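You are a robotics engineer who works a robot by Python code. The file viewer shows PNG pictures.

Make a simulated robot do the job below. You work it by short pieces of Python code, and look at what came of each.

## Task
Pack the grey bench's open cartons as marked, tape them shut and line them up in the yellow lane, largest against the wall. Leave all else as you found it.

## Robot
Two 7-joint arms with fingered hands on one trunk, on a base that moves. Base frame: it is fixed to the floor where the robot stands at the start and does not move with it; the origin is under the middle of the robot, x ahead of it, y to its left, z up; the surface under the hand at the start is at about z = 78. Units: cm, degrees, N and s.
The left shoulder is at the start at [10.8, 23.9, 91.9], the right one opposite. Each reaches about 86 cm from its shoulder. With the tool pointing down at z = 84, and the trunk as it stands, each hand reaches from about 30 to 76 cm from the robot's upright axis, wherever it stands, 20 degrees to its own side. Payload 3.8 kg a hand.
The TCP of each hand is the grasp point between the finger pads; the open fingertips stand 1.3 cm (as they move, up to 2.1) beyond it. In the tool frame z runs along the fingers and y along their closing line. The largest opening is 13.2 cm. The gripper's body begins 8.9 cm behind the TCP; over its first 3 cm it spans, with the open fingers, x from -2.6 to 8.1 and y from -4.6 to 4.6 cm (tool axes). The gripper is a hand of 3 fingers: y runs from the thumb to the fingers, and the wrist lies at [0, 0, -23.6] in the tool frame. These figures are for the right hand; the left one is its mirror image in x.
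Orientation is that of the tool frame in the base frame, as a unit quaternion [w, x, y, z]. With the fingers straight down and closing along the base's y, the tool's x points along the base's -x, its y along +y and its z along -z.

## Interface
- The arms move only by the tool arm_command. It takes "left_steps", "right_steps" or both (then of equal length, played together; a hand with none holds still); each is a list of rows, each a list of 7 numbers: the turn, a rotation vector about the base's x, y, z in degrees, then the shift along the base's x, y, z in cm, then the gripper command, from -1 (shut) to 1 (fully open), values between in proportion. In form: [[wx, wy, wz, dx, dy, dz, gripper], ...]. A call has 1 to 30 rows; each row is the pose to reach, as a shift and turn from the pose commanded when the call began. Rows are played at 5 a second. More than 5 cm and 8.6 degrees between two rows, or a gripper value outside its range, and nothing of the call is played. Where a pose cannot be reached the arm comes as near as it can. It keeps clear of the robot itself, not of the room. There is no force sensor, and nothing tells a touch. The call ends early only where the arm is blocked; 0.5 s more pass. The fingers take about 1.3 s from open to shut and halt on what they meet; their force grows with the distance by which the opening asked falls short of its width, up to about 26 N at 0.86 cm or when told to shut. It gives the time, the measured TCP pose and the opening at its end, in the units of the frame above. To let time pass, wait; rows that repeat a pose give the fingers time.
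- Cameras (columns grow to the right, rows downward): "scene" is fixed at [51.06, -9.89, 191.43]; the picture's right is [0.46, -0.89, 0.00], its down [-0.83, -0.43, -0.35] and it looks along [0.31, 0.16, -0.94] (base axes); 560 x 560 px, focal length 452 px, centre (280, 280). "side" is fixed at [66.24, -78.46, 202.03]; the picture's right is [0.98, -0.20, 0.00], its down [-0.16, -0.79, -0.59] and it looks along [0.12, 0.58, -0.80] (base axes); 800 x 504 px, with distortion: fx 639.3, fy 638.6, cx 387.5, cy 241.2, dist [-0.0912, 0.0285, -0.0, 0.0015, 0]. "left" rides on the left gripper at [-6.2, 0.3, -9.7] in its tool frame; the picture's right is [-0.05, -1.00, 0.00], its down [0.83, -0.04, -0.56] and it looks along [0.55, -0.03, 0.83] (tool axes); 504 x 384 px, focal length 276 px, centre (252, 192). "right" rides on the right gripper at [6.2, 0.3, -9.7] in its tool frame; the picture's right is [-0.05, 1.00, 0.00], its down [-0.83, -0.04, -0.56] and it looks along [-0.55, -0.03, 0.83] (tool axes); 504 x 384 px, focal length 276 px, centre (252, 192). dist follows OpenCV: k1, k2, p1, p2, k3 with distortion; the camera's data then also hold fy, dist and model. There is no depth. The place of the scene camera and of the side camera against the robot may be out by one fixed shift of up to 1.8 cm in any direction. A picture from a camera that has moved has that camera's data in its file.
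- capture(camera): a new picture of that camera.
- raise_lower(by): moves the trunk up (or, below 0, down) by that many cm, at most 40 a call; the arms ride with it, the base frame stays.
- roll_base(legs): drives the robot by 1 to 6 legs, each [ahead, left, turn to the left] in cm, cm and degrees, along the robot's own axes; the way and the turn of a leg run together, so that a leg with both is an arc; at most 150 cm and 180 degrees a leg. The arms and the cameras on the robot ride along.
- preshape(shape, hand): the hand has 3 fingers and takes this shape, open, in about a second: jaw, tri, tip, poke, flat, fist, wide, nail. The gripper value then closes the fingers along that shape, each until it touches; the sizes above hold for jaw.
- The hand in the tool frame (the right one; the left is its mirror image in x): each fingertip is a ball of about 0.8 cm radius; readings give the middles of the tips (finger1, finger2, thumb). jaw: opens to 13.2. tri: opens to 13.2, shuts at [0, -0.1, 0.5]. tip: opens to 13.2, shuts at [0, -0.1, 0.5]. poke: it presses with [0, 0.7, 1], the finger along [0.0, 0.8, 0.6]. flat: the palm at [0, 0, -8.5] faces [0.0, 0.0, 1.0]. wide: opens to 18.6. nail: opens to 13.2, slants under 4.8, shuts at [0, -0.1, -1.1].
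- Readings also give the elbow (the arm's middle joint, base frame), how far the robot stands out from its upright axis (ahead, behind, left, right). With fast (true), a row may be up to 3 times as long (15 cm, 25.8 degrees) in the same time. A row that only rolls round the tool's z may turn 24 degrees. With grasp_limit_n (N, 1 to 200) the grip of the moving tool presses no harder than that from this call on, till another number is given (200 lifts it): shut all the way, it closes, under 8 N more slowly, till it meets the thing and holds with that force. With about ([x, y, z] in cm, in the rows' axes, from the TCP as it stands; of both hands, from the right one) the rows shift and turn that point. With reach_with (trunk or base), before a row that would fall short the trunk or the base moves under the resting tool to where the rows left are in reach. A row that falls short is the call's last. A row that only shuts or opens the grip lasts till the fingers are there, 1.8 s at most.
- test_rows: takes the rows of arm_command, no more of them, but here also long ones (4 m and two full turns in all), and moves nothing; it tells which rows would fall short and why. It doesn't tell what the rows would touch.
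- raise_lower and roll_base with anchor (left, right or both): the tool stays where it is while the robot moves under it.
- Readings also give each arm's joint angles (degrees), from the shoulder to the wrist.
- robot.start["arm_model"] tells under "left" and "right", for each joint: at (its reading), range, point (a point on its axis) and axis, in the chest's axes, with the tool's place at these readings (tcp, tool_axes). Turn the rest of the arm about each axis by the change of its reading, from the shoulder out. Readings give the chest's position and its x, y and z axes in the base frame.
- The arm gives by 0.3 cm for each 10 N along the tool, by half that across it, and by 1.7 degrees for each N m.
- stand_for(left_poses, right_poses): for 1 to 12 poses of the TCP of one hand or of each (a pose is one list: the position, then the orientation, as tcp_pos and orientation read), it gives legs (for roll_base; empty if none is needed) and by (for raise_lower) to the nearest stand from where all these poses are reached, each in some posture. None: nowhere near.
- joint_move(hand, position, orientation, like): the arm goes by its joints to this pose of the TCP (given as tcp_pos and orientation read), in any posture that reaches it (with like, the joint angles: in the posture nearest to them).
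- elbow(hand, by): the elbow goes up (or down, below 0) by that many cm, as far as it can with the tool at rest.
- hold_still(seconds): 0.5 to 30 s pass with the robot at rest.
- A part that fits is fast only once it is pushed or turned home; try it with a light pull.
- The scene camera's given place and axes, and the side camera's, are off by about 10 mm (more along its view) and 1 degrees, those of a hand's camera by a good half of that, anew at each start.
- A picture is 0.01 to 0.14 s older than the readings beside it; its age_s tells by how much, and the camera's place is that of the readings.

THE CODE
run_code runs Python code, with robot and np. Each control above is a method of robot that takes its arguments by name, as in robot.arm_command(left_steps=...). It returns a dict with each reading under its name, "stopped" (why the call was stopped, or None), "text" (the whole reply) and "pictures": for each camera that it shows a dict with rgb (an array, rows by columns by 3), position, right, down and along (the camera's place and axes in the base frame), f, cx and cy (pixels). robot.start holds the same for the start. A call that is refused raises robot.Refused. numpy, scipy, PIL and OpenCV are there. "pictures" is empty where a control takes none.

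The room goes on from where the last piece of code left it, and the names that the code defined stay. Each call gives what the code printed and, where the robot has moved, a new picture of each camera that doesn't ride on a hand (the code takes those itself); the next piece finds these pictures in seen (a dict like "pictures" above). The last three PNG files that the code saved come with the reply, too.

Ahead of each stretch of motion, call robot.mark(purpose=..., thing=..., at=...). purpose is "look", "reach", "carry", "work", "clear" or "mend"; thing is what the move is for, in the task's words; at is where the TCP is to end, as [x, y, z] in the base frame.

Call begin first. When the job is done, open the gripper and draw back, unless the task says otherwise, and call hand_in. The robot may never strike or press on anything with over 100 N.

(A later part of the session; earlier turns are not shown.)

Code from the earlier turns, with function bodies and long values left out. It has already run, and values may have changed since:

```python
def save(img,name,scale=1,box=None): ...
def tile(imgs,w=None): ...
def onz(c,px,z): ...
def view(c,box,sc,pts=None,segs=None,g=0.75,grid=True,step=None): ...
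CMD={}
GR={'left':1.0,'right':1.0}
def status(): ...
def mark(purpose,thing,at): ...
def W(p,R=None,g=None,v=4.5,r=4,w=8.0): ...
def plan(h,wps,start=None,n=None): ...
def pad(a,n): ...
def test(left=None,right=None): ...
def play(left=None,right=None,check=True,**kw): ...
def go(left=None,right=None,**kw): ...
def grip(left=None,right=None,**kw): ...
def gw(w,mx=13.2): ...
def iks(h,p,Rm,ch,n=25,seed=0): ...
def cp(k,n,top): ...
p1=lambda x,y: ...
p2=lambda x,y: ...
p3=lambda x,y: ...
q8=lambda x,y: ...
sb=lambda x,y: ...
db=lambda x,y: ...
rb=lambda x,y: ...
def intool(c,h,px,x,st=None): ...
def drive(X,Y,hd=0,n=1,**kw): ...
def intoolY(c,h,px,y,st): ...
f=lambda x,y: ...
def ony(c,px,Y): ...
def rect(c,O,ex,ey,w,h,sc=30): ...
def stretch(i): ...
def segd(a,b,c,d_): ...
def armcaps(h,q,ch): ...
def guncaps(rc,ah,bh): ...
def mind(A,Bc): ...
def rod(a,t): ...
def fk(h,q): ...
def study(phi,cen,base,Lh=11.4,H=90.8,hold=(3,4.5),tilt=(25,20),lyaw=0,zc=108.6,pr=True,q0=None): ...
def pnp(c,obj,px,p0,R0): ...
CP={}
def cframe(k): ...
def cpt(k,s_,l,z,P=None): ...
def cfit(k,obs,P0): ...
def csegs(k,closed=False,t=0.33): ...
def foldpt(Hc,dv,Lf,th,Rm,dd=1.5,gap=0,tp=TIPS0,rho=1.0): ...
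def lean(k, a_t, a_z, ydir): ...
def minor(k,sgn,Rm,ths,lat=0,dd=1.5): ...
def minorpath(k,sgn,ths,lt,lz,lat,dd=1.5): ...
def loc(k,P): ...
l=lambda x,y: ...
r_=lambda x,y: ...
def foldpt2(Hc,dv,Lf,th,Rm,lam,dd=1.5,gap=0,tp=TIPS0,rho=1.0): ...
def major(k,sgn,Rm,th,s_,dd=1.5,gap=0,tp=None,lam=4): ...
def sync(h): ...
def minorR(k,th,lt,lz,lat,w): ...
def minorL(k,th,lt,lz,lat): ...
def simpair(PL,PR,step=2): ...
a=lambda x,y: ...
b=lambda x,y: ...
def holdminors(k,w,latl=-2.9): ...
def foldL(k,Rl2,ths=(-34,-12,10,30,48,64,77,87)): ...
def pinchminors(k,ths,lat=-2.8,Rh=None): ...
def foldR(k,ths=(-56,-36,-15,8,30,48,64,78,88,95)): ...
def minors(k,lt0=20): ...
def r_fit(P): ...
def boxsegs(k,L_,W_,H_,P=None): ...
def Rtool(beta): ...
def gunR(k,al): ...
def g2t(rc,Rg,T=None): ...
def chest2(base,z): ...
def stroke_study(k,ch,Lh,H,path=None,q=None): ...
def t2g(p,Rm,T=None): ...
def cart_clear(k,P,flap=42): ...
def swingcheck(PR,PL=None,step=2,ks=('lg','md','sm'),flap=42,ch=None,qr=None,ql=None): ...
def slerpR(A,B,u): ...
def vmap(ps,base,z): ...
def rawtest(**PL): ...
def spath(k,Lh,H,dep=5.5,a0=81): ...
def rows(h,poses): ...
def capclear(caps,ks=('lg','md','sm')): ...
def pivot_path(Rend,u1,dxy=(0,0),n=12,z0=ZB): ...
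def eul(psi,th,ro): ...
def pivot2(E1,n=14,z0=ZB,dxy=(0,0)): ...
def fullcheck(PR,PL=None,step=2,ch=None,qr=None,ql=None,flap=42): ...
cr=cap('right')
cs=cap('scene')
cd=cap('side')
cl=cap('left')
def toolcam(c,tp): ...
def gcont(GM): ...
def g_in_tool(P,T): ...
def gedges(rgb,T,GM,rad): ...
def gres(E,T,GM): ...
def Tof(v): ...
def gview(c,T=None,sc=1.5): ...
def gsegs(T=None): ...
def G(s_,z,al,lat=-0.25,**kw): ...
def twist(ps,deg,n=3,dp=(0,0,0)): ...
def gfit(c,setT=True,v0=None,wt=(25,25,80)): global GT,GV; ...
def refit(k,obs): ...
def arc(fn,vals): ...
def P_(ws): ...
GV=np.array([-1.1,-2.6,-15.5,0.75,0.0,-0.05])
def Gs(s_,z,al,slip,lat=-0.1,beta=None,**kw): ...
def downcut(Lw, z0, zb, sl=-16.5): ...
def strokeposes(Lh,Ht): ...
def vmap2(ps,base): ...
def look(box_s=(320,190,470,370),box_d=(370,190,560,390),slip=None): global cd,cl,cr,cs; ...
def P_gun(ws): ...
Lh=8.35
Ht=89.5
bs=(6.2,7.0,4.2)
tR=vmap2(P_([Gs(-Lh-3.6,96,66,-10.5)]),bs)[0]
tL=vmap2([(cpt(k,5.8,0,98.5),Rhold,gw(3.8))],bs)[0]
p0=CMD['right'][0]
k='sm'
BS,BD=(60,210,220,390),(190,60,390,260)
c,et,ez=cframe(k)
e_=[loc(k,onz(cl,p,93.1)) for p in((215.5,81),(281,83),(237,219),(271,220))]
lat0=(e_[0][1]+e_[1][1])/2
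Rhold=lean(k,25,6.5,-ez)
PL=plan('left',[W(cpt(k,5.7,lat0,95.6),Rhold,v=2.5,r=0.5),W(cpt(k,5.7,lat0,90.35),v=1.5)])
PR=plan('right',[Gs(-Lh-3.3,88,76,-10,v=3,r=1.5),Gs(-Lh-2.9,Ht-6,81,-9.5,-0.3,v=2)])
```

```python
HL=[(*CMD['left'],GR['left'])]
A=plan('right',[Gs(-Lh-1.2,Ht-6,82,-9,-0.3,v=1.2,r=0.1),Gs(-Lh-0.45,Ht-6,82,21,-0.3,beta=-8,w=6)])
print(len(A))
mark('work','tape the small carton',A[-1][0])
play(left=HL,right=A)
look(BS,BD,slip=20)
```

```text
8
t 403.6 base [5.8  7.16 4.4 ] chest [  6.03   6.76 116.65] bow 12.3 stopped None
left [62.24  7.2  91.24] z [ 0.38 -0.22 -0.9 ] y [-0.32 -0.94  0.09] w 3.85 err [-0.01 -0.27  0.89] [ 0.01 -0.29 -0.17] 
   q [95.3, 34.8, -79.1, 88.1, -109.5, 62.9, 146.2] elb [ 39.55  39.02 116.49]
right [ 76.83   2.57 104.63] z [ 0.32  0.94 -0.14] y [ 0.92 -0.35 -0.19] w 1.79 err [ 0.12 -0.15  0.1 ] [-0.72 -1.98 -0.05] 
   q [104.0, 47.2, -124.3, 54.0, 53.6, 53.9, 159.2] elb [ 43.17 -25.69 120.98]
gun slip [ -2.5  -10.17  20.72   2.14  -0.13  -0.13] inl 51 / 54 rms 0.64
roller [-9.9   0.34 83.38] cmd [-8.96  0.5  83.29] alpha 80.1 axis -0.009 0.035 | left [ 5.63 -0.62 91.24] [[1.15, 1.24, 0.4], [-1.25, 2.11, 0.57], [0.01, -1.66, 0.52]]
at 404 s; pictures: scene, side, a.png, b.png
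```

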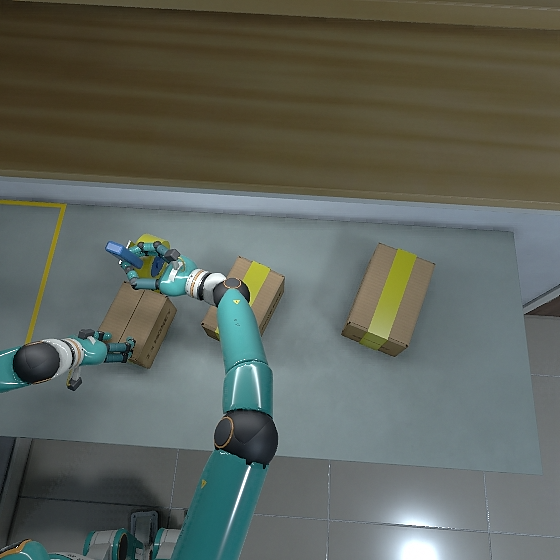

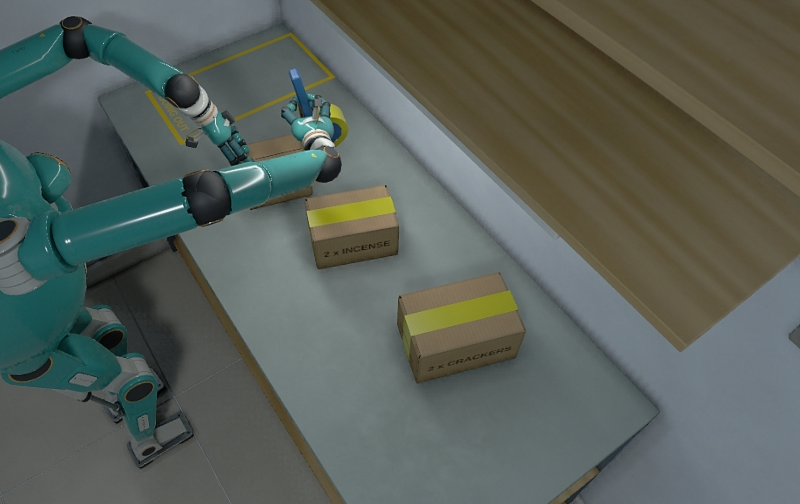

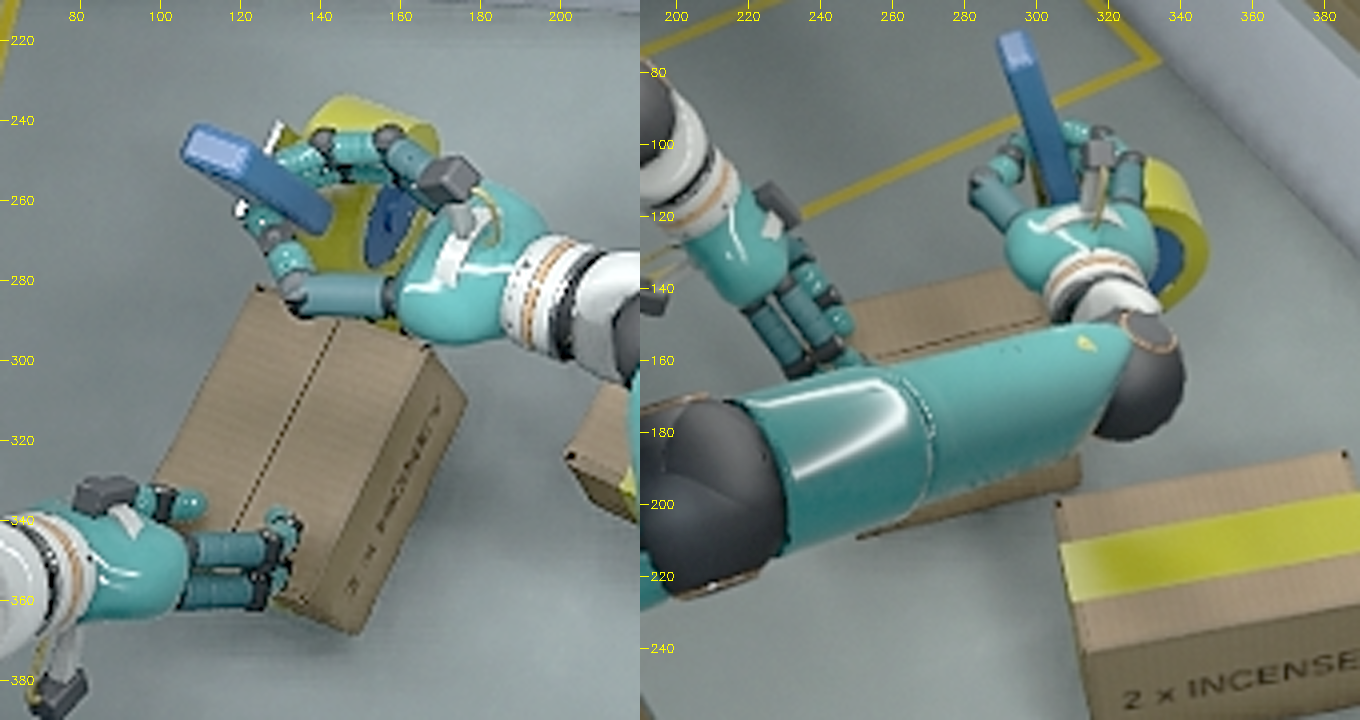

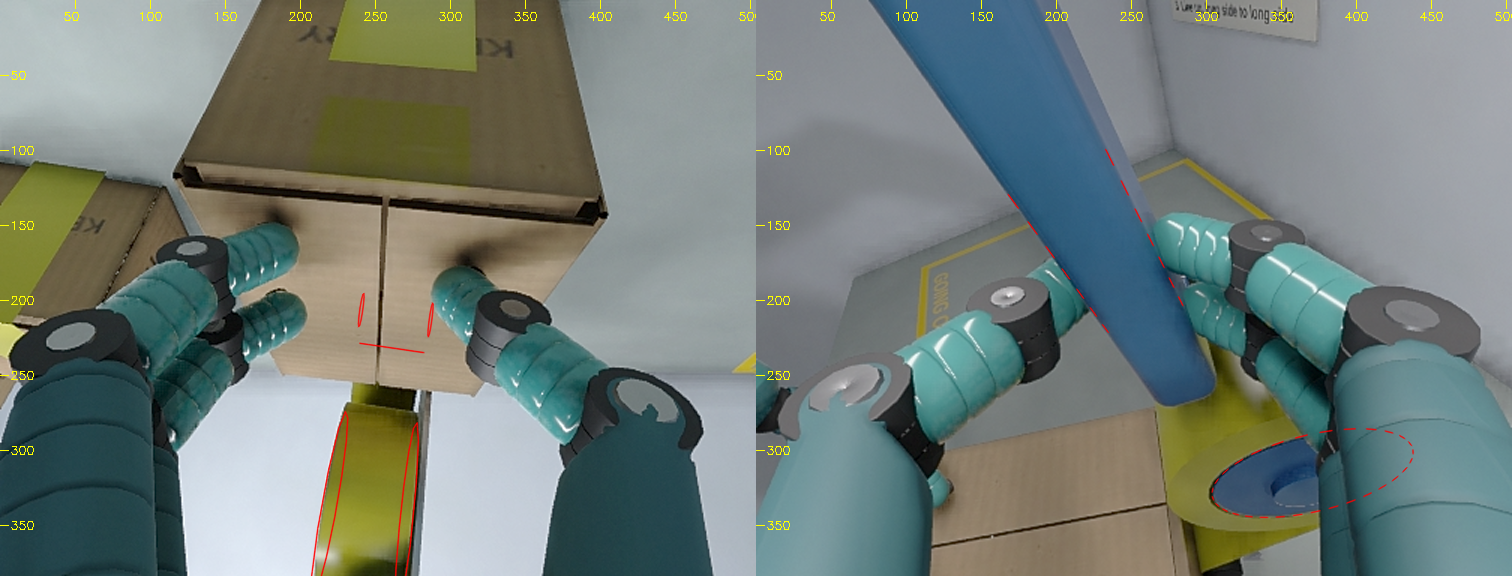

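```python
save(tile([view(cr,(240,300,420,384),7)]),'a.png')
```

```text
at 404 s; pictures: a.png
```

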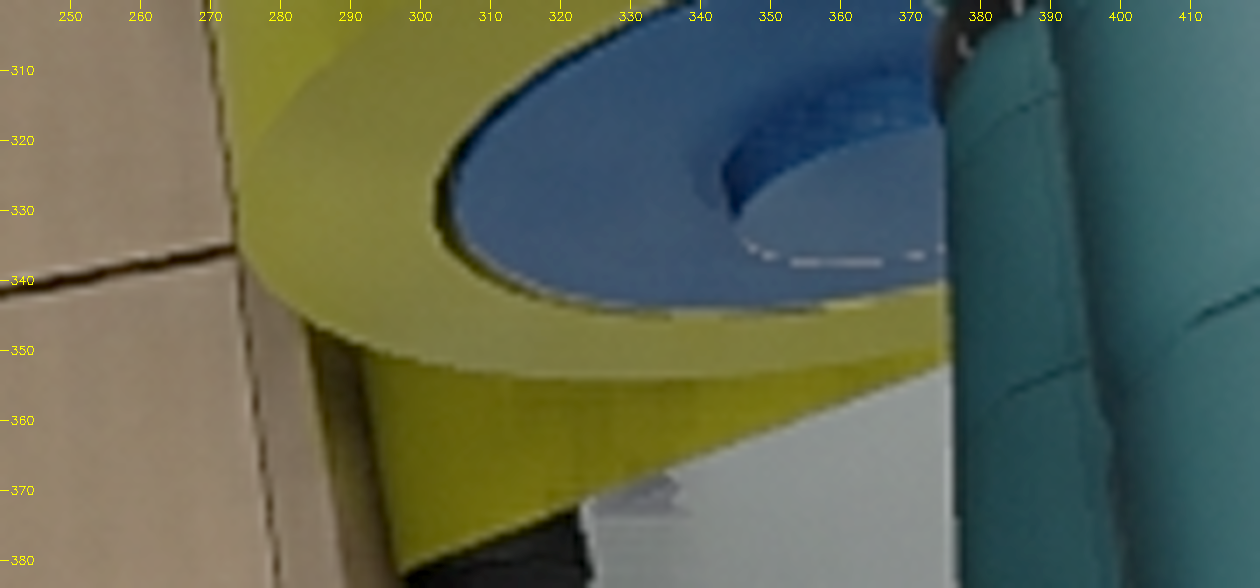

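```python
HL=[(*CMD['left'],GR['left'])]
A=plan('right',[Gs(-Lh-0.7,Ht-1.1,80,20,-0.3,beta=-8,v=1.2,r=0.3,w=3.5),Gs(-Lh-0.2,Ht+0.35,78,19.5,-0.3,beta=-7.5,v=0.7,r=0.3,w=3.5),Gs(-Lh+0.7,Ht+0.9,74,18.5,-0.3,beta=-6.5,v=0.7,r=0.3,w=3.5),Gs(-Lh+2,Ht+0.95,68,16,-0.3,beta=-5.5,v=0.9,r=0.3,w=3.5),Gs(-2.5,Ht+1.0,64,15,-0.3,beta=-5,v=1.2,w=3.5)])
print(len(A))
print(fullcheck(A,pad(HL,len(A)),3))
print(test(left=pad(HL,len(A)),right=A))
```

```text
20
0 [ 77.   3. 105.] rol [77.  4. 84.] tilt 92 gun-cart 0.0 top 114 arm 9.9 fore L 12.8 palm knuck T 27.5 fore e 0.0 0.0 [ 104   48 -121   55   51   53  162]
3 [ 76.   3. 109.] rol [77.  4. 87.] tilt 92 gun-cart 0.0 top 118 arm 13.5 fore L 13.0 knuck nose T 28.0 fore e 0.0 0.0 [ 108   51 -121   59   49   51  162]
6 [ 75.   3. 111.] rol [77.  4. 90.] tilt 93 gun-cart 0.0 top 120 arm 15.5 fore L 12.3 knuck nose T 28.5 fore e 0.0 0.0 [ 110   54 -120   65   49   48  159]
9 [ 73.   4. 111.] rol [76.  5. 90.] tilt 93 gun-cart 0.0 top 120 arm 15.9 fore L 11.6 knuck nose T 29.0 fore e 0.0 0.0 [ 111   58 -117   73   49   43  152]
12 [ 71.   4. 111.] rol [76.  5. 91.] tilt 94 gun-cart 0.0 top 120 arm 15.6 wrist L 9.8 wrist knuck T 29.6 fore e 0.0 0.0 [ 109   62 -113   81   50   38  141]
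15 [ 68.   5. 111.] rol [75.  6. 91.] tilt 94 gun-cart 0.0 top 120 arm 15.5 wrist L 7.3 wrist knuck T 30.1 fore e 0.0 0.0 [ 106   66 -107   90   52   32  130]
18 [ 65.   6. 111.] rol [73.  6. 91.] tilt 95 gun-cart 0.0 top 119 arm 16.4 wrist L 4.4 fore handle T 29.9 fore e 0.0 0.0 [ 101   69 -100   99   55   26  119]
19 [ 64.   6. 111.] rol [73.  6. 91.] tilt 95 gun-cart 0.0 top 119 arm 16.6 wrist L 3.8 fore handle T 29.7 fore e 0.0 0.0 [100  70 -99 101  56  25 117]
(array([100.11,  69.79, -98.62, 100.86,  55.88,  24.56, 117.46]), array([  86.73,   32.45,  -68.11,   87.9 , -116.65,   70.61,  142.59]))
(True, 'every row is in reach')
at 404 s; pictures: scene, side
```

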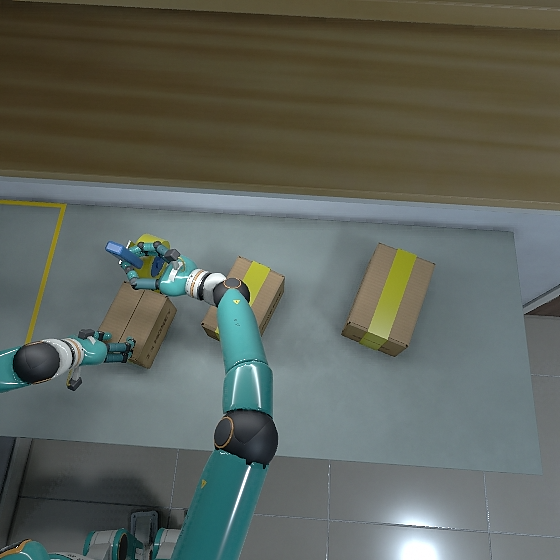

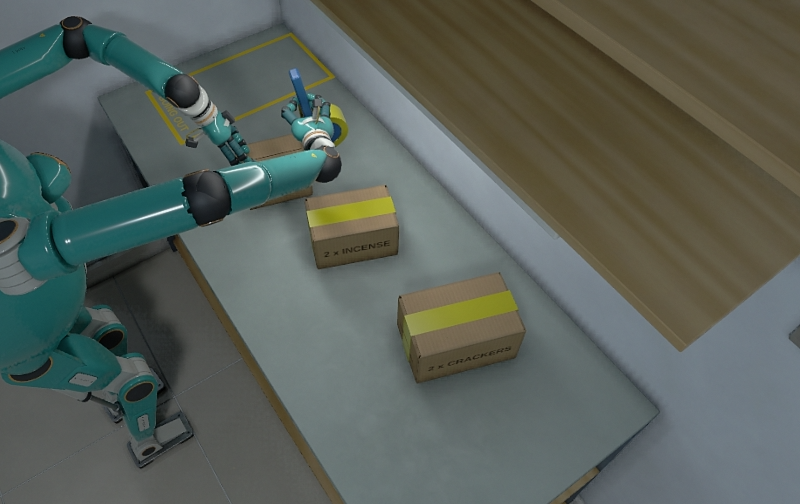

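```python
mark('work','tape the small carton',A[-1][0])
play(left=HL,right=A)
look(BS,BD,slip=15)
```

```text
t 408.0 base [5.8  7.16 4.4 ] chest [  5.9    6.85 116.65] bow 12.2 stopped None
left [62.24  7.11 91.02] z [ 0.38 -0.23 -0.9 ] y [-0.32 -0.94  0.1 ] w 3.81 err [-0.   -0.37  0.67] [-0.49 -0.34 -0.27] 
   q [94.9, 34.6, -79.1, 87.7, -109.5, 62.4, 146.0] elb [ 39.8   39.04 116.09]
right [ 63.95   6.41 111.14] z [ 0.35  0.94 -0.06] y [ 0.92 -0.33  0.2 ] w 1.74 err [-0.17  0.03  0.29] [-0.16 -0.83 -0.25] 
   q [108.9, 68.3, -111.1, 100.8, 66.4, 30.2, 110.0] elb [ 37.49 -34.67 126.63]
gun slip [-2.49 -7.47 12.35  2.25 -0.12 -0.12] inl 54 / 61 rms 0.48
roller [-1.74  0.63 90.54] cmd [-1.6   0.64 90.17] alpha 65.7 axis 0.007 0.044 | left [ 5.6  -0.72 91.02] [[1.22, 1.44, 0.41], [-1.17, 1.89, 0.61], [0.01, -1.66, 0.52]]
at 408 s; pictures: scene, side, a.png, b.png
```

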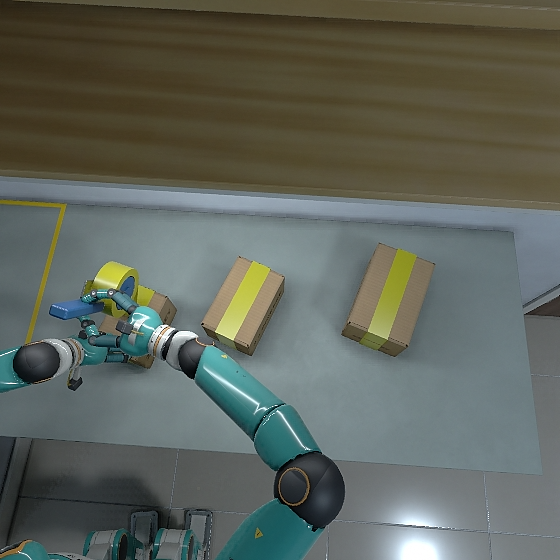

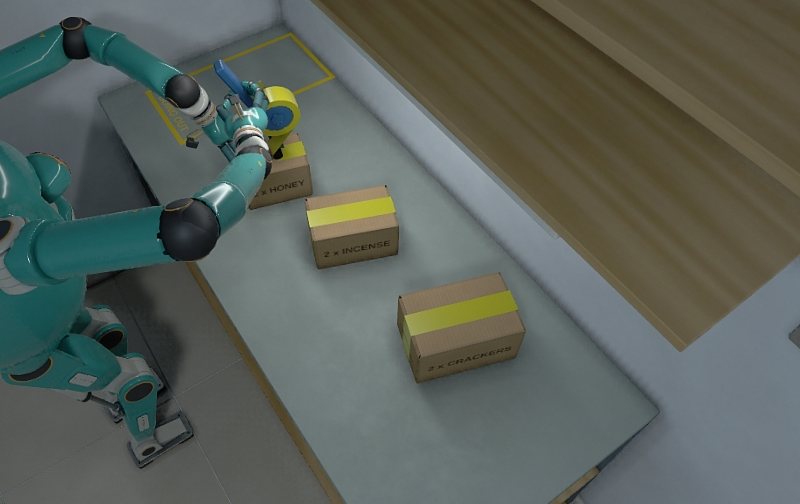

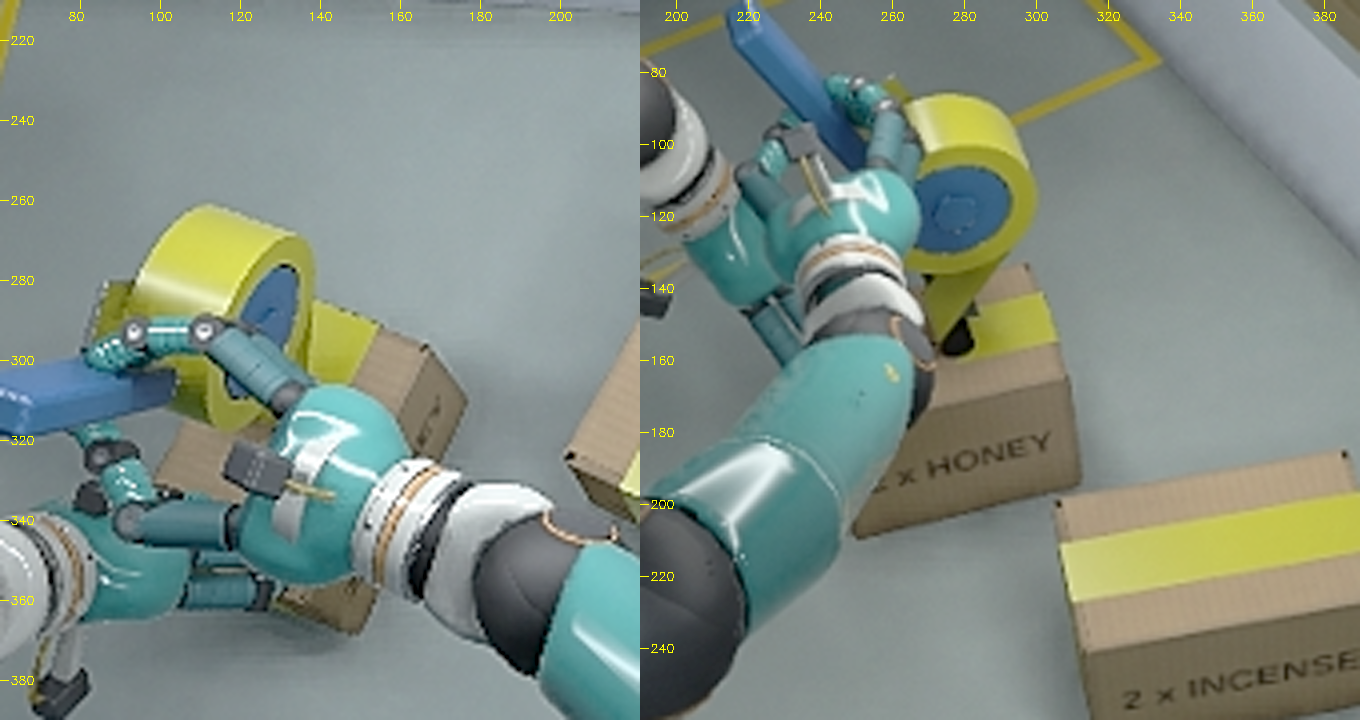

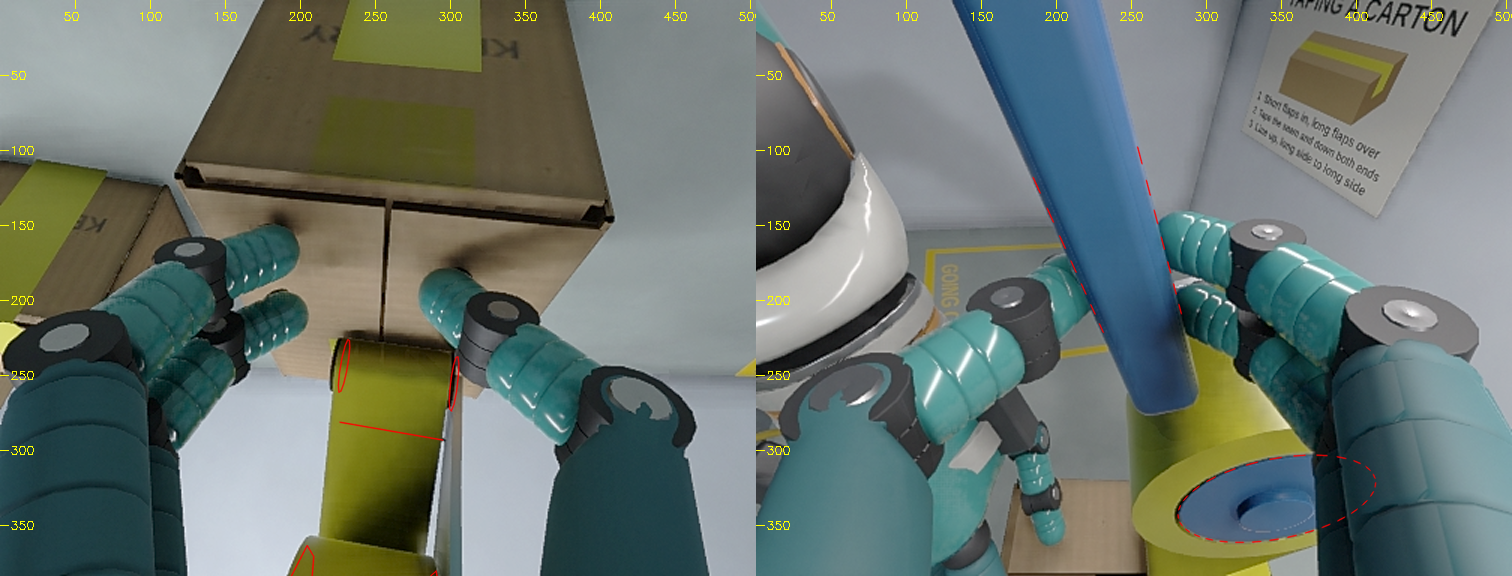

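```python
c,et,ez=cframe(k); Rback=lean(k,20,32,-ez); zt=Ht+1.0; lt=0.2
GV[1]=-7
L1=plan('left',[W(cpt(k,6.3,0.5,Ht+3.5),v=2.5,r=1.5),W(cpt(k,5.5,10.5,Ht+4.0),Rback,-1,v=3.5,r=3),W(cpt(k,1.0,10.5,Ht+4.0),Rback,-1,v=3)])
R1=plan('right',[Gs(0.5,zt,61,13,lt,v=1.3,r=0.3,w=3.5),Gs(Lh-0.55,zt,48,13,lt,v=1.3,r=0.3,w=3.5),Gs(Lh+2.1,zt-0.5,36,12,lt,v=1.3,r=0.5,w=4.5),Gs(Lh+2,Ht-2,25,10,lt,v=1.3,w=4.5)])
print(len(L1),len(R1))
R1=[(*CMD['right'],-1)]*3+R1
L2=plan('left',[W(cpt(k,0.0,3.8,Ht+3.5),Rback,v=2.5,r=1.5),W(cpt(k,0,3.3,Ht+0.7),Rback,v=1.2)],start=L1[-1])
n0=len(R1)-2
Lall=pad(L1,n0)+L2
R2=plan('right',[Gs(Lh+0.8,Ht-2,25,9,lt,v=0.8,r=0.1),Gs(Lh+0.65,Ht-1.7,23,-16,lt,w=6)],start=R1[-1])
Rall=pad(R1,len(Lall))+R2
Lall=pad(Lall,len(Rall))
print(len(Rall)); print(fullcheck(Rall,Lall,2))
print(test(left=Lall,right=Rall))
```

```text
7 24
38
0 [ 64.   6. 111.] rol [70.  6. 90.] tilt 92 gun-cart 0.0 top 120 arm 16.6 wrist L 4.2 wrist knuck T 29.7 fore e 0.0 0.0 [ 106   69 -107  100   63   29  113]
2 [ 64.   6. 111.] rol [70.  6. 90.] tilt 92 gun-cart 0.0 top 120 arm 16.6 wrist L 3.8 knuck roll T 29.7 fore e 0.0 0.0 [ 104   69 -104  100   61   27  114]
4 [ 62.   7. 111.] rol [68.  7. 90.] tilt 92 gun-cart 0.0 top 119 arm 17.7 wrist L 4.6 knuck roll T 28.9 fore e 0.0 0.0 [101  71 -99 106  63  22 108]
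6 [ 60.   8. 111.] rol [67.  7. 90.] tilt 90 gun-cart 0.0 top 119 arm 17.9 knuck L 2.5 knuck roll T 27.5 fore e 0.0 0.0 [ 95  72 -90 112  69  14  96]
8 [ 58.   9. 110.] rol [66.  7. 90.] tilt 90 gun-cart 0.0 top 118 arm 17.9 knuck L 2.2 knuck roll T 25.7 fore e 0.0 0.0 [ 83  72 -76 117  81   7  76]
10 [ 55.   9. 110.] rol [64.  8. 90.] tilt 90 gun-cart 0.0 top 118 arm 18.1 knuck L 2.4 knuck roll T 23.6 fore e 0.0 0.0 [ 86  73 -81 122 111  11  44]
12 [ 53.  10. 109.] rol [63.  8. 90.] tilt 90 gun-cart 0.0 top 117 arm 18.7 knuck L 2.9 knuck roll T 21.2 fore e 0.0 0.0 [ 93  73 -92 127 119  19  34]
14 [ 50.  11. 109.] rol [61.  9. 90.] tilt 90 gun-cart 0.0 top 116 arm 19.4 knuck L 3.9 knuck roll T 18.7 fore e 0.0 0.0 [ 97  73 -98 132 125  25  25]
16 [ 48.  12. 108.] rol [60.  9. 90.] tilt 90 gun-cart 0.0 top 115 arm 20.0 knuck L 4.9 knuck roll T 16.3 fore e 0.0 0.0 [  99   71 -103  136  128   31   16]
18 [ 46.  12. 107.] rol [59.  9. 90.] tilt 90 gun-cart 0.0 top 114 arm 20.4 knuck L 6.0 knuck roll T 14.2 fore e 0.0 0.0 [  99   68 -106  139  130   37    7]
20 [ 44.  13. 106.] rol [58.  9. 90.] tilt 90 gun-cart 0.7 top 112 arm 21.0 knuck L 7.3 knuck roll T 12.2 fore e 0.0 0.0 [  97   65 -108  141  131   43   -2]
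22 [ 43.  13. 104.] rol [58.  9. 90.] tilt 90 gun-cart 0.8 top 109 arm 20.8 knuck L 8.0 knuck roll T 11.3 fore e 0.0 0.0 [  93   62 -108  141  129   47  -11]
24 [ 42.  13. 101.] rol [58.  9. 89.] tilt 90 gun-cart 0.6 top 106 arm 18.6 knuck L 8.6 knuck roll T 10.9 cam e 0.0 0.0 [  88   59 -108  140  126   49  -19]
26 [ 41.  14. 100.] rol [58.  9. 88.] tilt 90 gun-cart 0.6 top 104 arm 16.6 knuck L 6.4 cam roll T 10.6 cam e 0.0 0.0 [  83   58 -107  139  123   49  -25]
28 [ 41.  14. 100.] rol [58.  9. 88.] tilt 90 gun-cart 0.6 top 104 arm 16.6 knuck L 4.0 cam roll T 10.6 cam e 0.0 0.0 [  81   58 -105  139  124   48  -26]
30 [ 41.  14. 100.] rol [58.  9. 88.] tilt 90 gun-cart 0.6 top 104 arm 16.6 knuck L 3.7 cam roll T 10.6 cam e 0.0 0.0 [  79   58 -103  139  124   47  -27]
32 [ 42.  13. 100.] rol [60.  9. 89.] tilt 90 gun-cart 0.0 top 104 arm 16.6 knuck L 3.0 cam roll T 11.6 cam e 0.0 0.0 [  78   60 -101  138  123   44  -26]
34 [42. 13. 99.] rol [61.  8. 92.] tilt 89 gun-cart 0.0 top 105 arm 16.1 knuck L 1.3 knuck nose T 11.6 cam e 0.0 0.0 [  78   59 -102  137  122   45  -37]
36 [42. 13. 99.] rol [62.  8. 97.] tilt 88 gun-cart 1.7 top 108 arm 15.7 knuck L -0.3 knuck nose T 11.9 cam e 0.0 0.0 [  78   59 -102  137  120   46  -48]
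37 [42. 13. 99.] rol [62.  8. 98.] tilt 88 gun-cart 2.9 top 108 arm 15.6 knuck L -0.1 knuck nose T 12.0 cam e 0.0 0.0 [  76   59 -101  136  120   45  -52]
(array([  76.13,   58.78, -100.72,  136.37,  119.56,   44.86,  -51.81]), array([ 88.8 ,  30.44, -70.23,  52.85, -70.78,  58.58,  95.06]))
(True, 'every row is in reach')
at 408 s; pictures: scene, side
```

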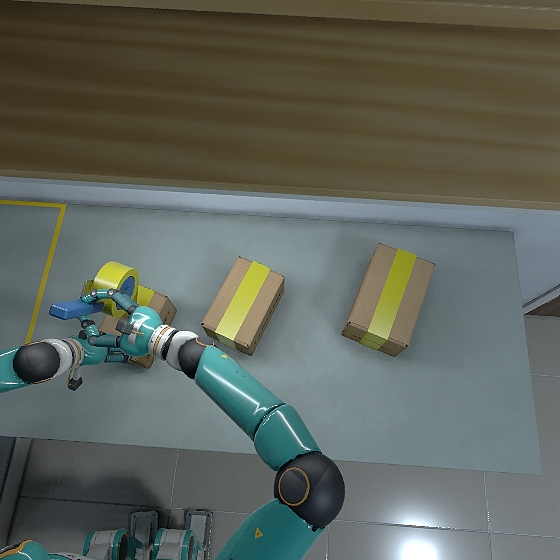

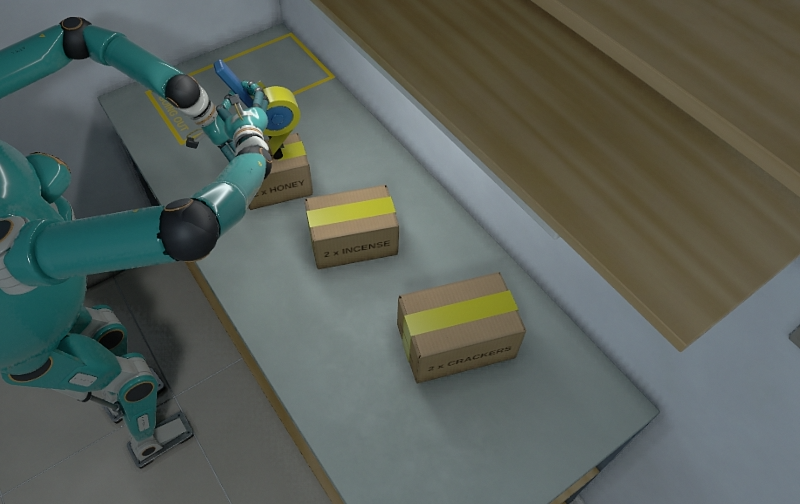

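```python
L1=plan('left',[W(cpt(k,6.3,0.8,Ht+3.3),v=2.5,r=1.5),W(cpt(k,5.5,11.5,Ht+4.0),Rback,-1,v=3.5,r=3),W(cpt(k,-0.5,11.5,Ht+4.0),Rback,-1,v=3)])
R1=plan('right',[Gs(0.5,zt,61,13,lt,v=1.3,r=0.3,w=3.5),Gs(Lh-0.55,zt,48,13,lt,v=1.3,r=0.3,w=3.5),Gs(Lh+2.1,zt-0.5,36,12,lt,v=1.3,r=0.5,w=4.5),Gs(Lh+2,Ht-2,25,10,lt,v=1.3,w=4.5)])
R1=[(*CMD['right'],-1)]*3+R1
L2=plan('left',[W(cpt(k,-1.5,3.6,Ht+3.5),Rback,v=2.5,r=1.5),W(cpt(k,-1.5,3.0,Ht+0.7),Rback,v=1.2)],start=L1[-1])
Lall=pad(L1,len(R1)-3)+L2
R2=plan('right',[Gs(Lh+0.8,Ht-2,25,9,lt,v=0.8,r=0.1),Gs(Lh+0.65,Ht-1.7,23,-16,lt,w=6)],start=R1[-1])
Rall=pad(R1,len(Lall))+R2
Lall=pad(Lall,len(Rall))
n1=len(R1)
fullcheck(Rall[:n1+4],Lall[:n1+4],4)
mark('work','tape the small carton',Rall[-1][0])
play(left=Lall,right=Rall)
GV[3]+=0.3
look(BS,BD,slip=-16)
```

```text
0 [ 64.   6. 111.] rol [70.  6. 90.] tilt 92 gun-cart 0.0 top 120 arm 16.6 wrist L 4.3 knuck nose T 29.7 fore e 0.0 0.0 [ 106   69 -107  100   63   29  113]
4 [ 62.   7. 111.] rol [68.  7. 90.] tilt 92 gun-cart 0.0 top 119 arm 17.7 wrist L 5.0 knuck roll T 28.9 fore e 0.0 0.0 [ 102   71 -101  105   65   23  106]
8 [ 58.   9. 110.] rol [66.  7. 90.] tilt 90 gun-cart 0.0 top 118 arm 17.9 knuck L 3.3 knuck roll T 25.7 fore e 0.0 0.0 [ 88  73 -82 117  86  10  74]
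12 [ 53.  10. 109.] rol [63.  8. 90.] tilt 90 gun-cart 0.0 top 117 arm 18.7 knuck L 4.4 knuck roll T 21.2 fore e 0.0 0.0 [ 93  73 -92 127 119  19  34]
16 [ 48.  12. 108.] rol [60.  9. 90.] tilt 90 gun-cart 0.0 top 115 arm 20.0 knuck L 6.6 knuck roll T 16.3 fore e 0.0 0.0 [  99   71 -103  136  128   31   16]
20 [ 44.  13. 106.] rol [58.  9. 90.] tilt 90 gun-cart 0.7 top 112 arm 21.0 knuck L 9.1 knuck roll T 12.2 fore e 0.0 0.0 [  98   65 -108  141  131   43   -2]
24 [ 42.  13. 101.] rol [58.  9. 89.] tilt 90 gun-cart 0.6 top 106 arm 18.6 knuck L 9.7 cam roll T 10.9 cam e 0.0 0.0 [  89   59 -110  140  126   50  -17]
28 [ 41.  14. 100.] rol [58.  9. 88.] tilt 90 gun-cart 0.6 top 104 arm 16.6 knuck L 4.8 cam roll T 10.6 cam e 0.0 0.0 [  84   57 -108  139  123   50  -24]
30 [ 41.  14. 100.] rol [58.  9. 88.] tilt 90 gun-cart 0.6 top 104 arm 16.6 knuck L 4.5 cam roll T 10.6 cam e 0.0 0.0 [  82   58 -105  139  124   48  -26]
t 416.6 base [5.8  7.16 4.4 ] chest [  5.99   6.82 116.67] bow 12.4 stopped None
left [69.89  8.72 90.94] z [ 0.14 -0.57 -0.81] y [-0.41 -0.78  0.48] w 0.0 err [-0.21  0.03  0.74] [-0.3   0.05 -0.03] 
   q [89.0, 26.8, -65.0, 46.6, -74.0, 62.2, 93.0] elb [ 39.74  35.36 112.28]
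right [41.34 13.55 99.19] z [0.4  0.92 0.01] y [ 0.13 -0.06  0.99] w 1.77 err [-0.39  0.12 -0.01] [0.05 0.97 0.15] 
   q [99.3, 49.9, -126.6, 136.3, 118.0, 64.9, -38.4] elb [ 42.5  -27.85 119.03]
gun slip [ -3.33  -5.65 -16.51   2.62   0.05  -0.12] inl 74 / 81 rms 0.60
roller [ 9.46 -0.36 87.01] cmd [ 8.85 -0.37 87.32] alpha 24.5 axis -0.016 -0.024 | left [-1.29  2.97 90.94] [[1.24, 1.91, 0.59], [-1.22, 1.23, 0.38], [0.03, -1.85, 0.38]]
at 417 s; pictures: scene, side, a.png, b.png
```

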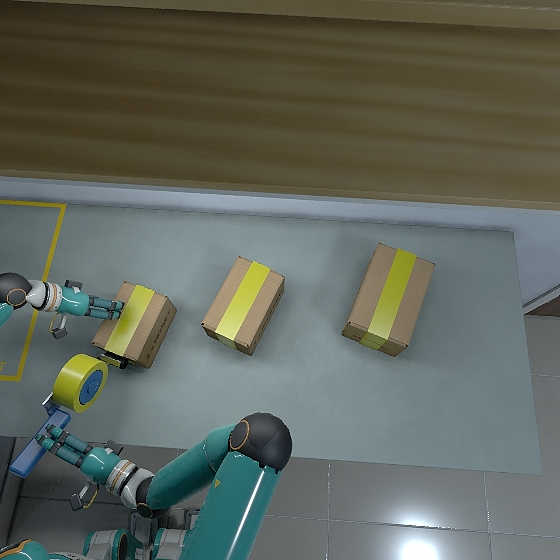

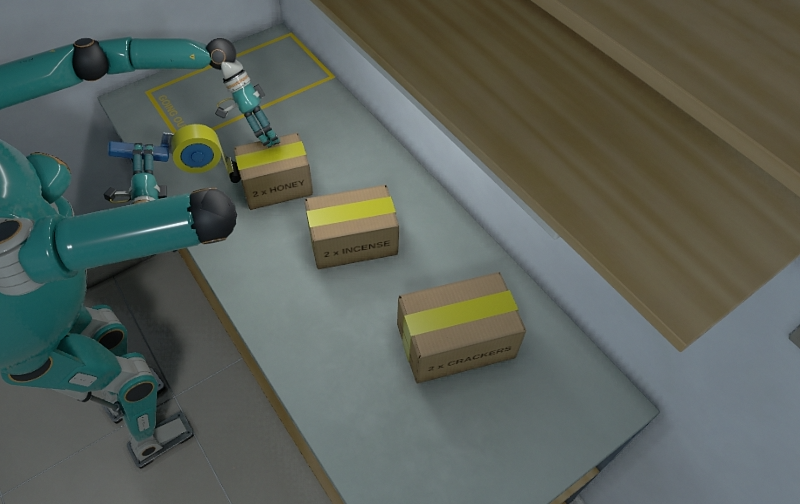

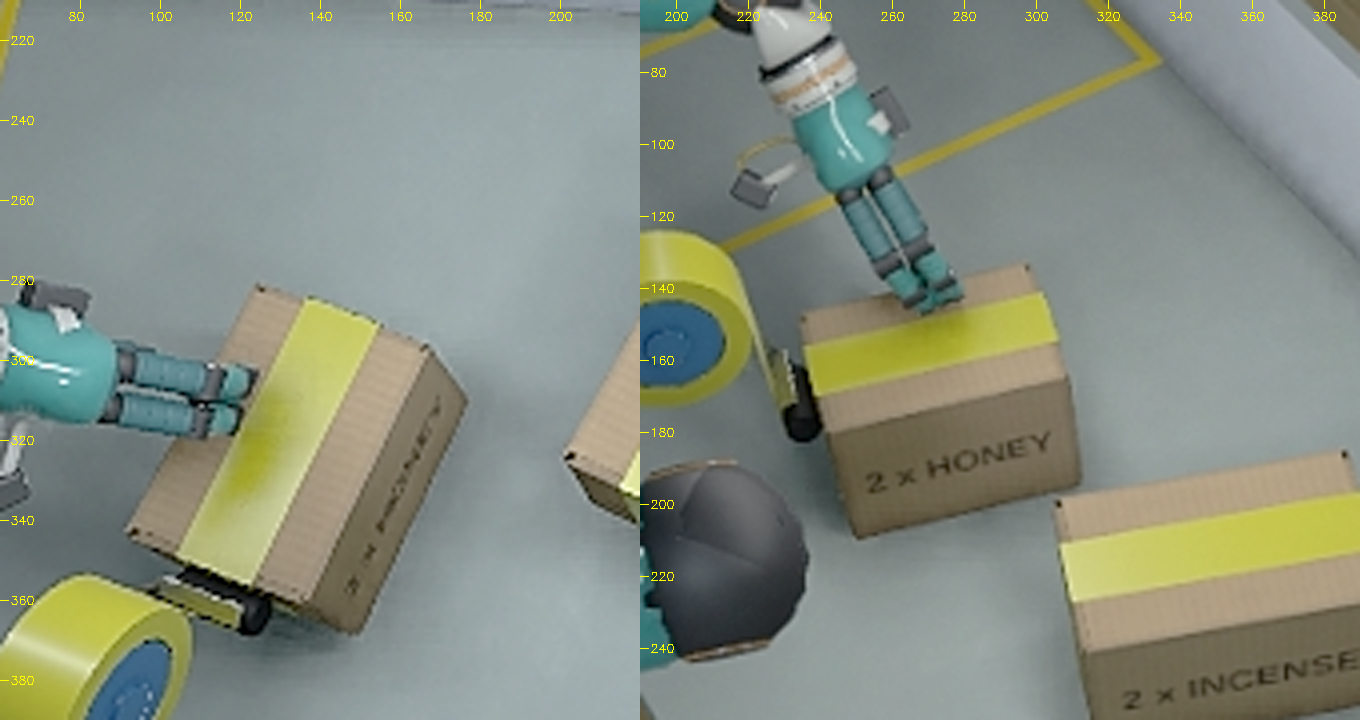

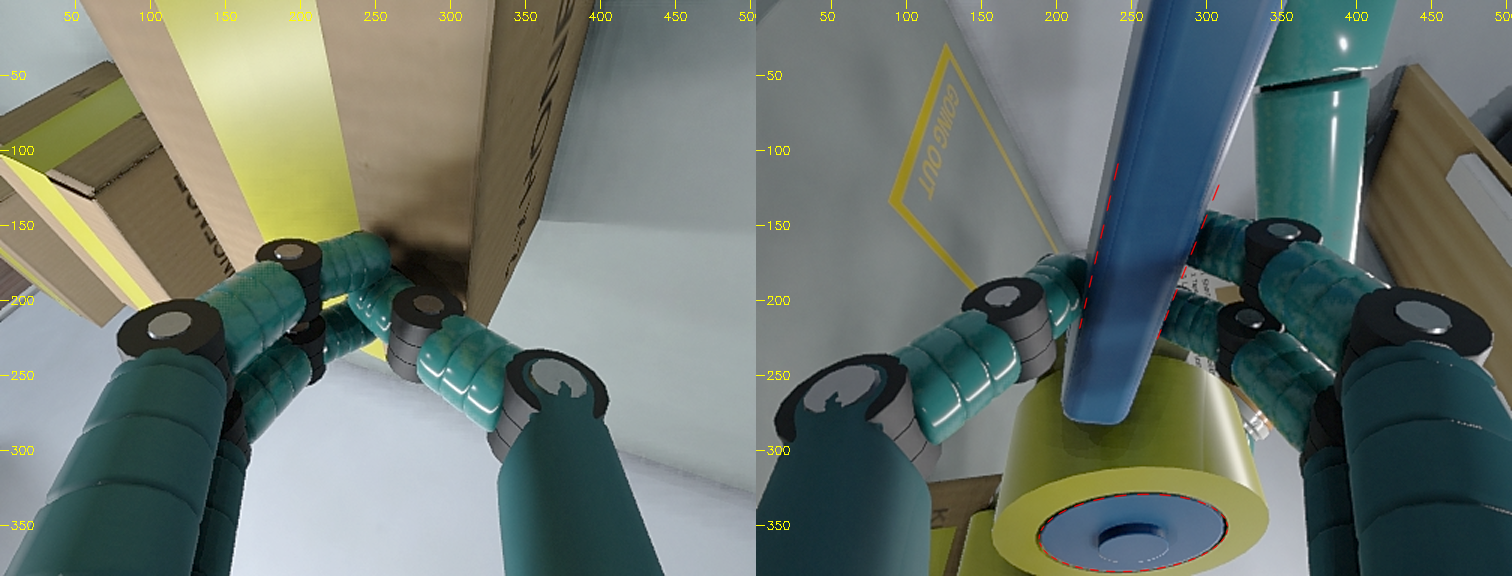

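```python
HL=[(*CMD['left'],GR['left'])]
A=downcut(Lh+0.45,Ht-2,Ht-5.8,sl=-17.5)
print(len(A)); fullcheck(A,pad(HL,len(A)),2)
print(test(left=pad(HL,len(A)),right=A))
```

```text
12
0 [42. 13. 99.] rol [59.  8. 87.] tilt 89 gun-cart 0.0 top 103 arm 15.1 knuck L 3.9 cam roll T 12.2 cam e 0.0 0.0 [  90   54 -117  135  116   57  -43]
2 [42. 13. 97.] rol [59.  8. 85.] tilt 90 gun-cart 0.0 top 101 arm 13.3 knuck L 4.0 cam roll T 12.5 cam e 0.0 0.0 [  82   55 -111  133  112   52  -44]
4 [42. 13. 96.] rol [60.  9. 84.] tilt 90 gun-cart 0.0 top 100 arm 12.0 knuck L 4.3 cam roll T 12.8 cam e 0.0 0.0 [  76   56 -107  130  109   48  -44]
6 [44. 12. 98.] rol [59.  9. 84.] tilt 90 gun-cart 0.0 top 104 arm 15.0 knuck L 3.1 cam roll T 14.0 cam e 0.0 0.0 [  77   61 -101  132  113   41  -33]
8 [ 47.  12. 101.] rol [59.  9. 83.] tilt 90 gun-cart 0.0 top 108 arm 15.4 knuck L 2.0 cam roll T 15.9 cam e 0.0 0.0 [ 79  66 -95 131 116  33 -16]
10 [ 50.  11. 103.] rol [58.  9. 83.] tilt 90 gun-cart 0.0 top 111 arm 14.9 knuck L 1.6 cam roll T 18.5 cam e 0.0 0.0 [ 80  68 -90 129 116  26  -1]
11 [ 51.  11. 104.] rol [58.  9. 83.] tilt 90 gun-cart 0.0 top 112 arm 14.7 knuck L 1.5 cam roll T 19.4 cam e 0.0 0.0 [ 79  69 -88 128 115  24   5]
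(True, 'every row is in reach')
at 417 s; pictures: scene, side
```

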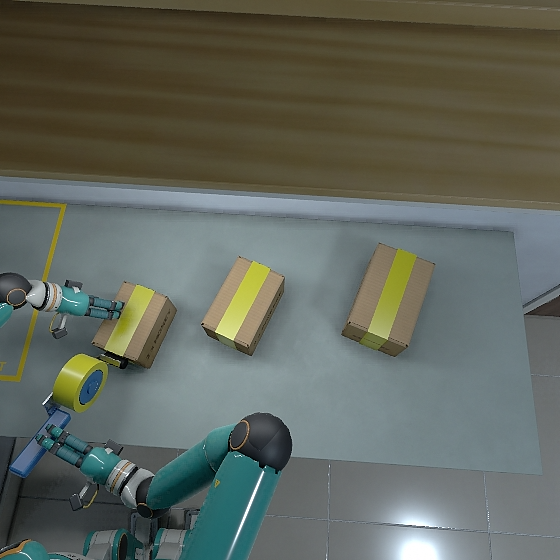

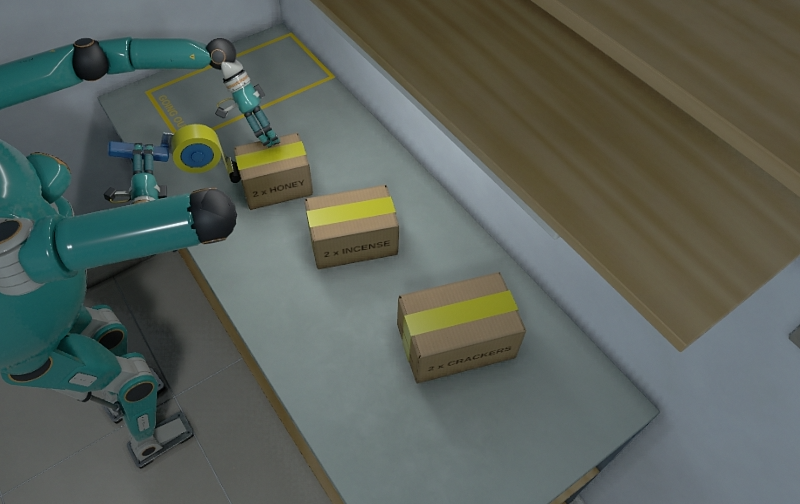

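```python
mark('work','tape the small carton',A[-1][0])
play(left=HL,right=A)
look(BS,BD,slip=-13.5)
```

```text
t 419.4 base [5.8  7.16 4.4 ] chest [  6.01   6.81 116.65] bow 12.4 stopped None
left [69.91  8.71 90.94] z [ 0.14 -0.57 -0.81] y [-0.41 -0.78  0.48] w 0.0 err [-0.19  0.02  0.74] [-0.33  0.04 -0.03] 
   q [89.0, 26.9, -65.0, 46.8, -74.0, 62.1, 93.1] elb [ 40.15  35.77 112.16]
right [ 50.18  10.63 103.66] z [ 0.38  0.93 -0.04] y [ 0.66 -0.24  0.71] w 1.77 err [-0.4   0.09  0.07] [-0.19  0.09  0.13] 
   q [103.3, 65.7, -117.1, 128.3, 110.7, 40.7, 17.2] elb [ 38.48 -34.71 123.26]
gun slip [ -2.82  -6.1  -14.54   2.63   0.07  -0.13] inl 79 / 88 rms 0.49
roller [10.24  0.06 83.41] cmd [ 9.81  0.14 83.34] alpha 59.0 axis -0.000 0.009 | left [-1.31  2.97 90.94] [[1.22, 1.85, 0.48], [-1.15, 1.32, 0.38], [0.03, -1.85, 0.38]]
at 419 s; pictures: scene, side, a.png, b.png
```

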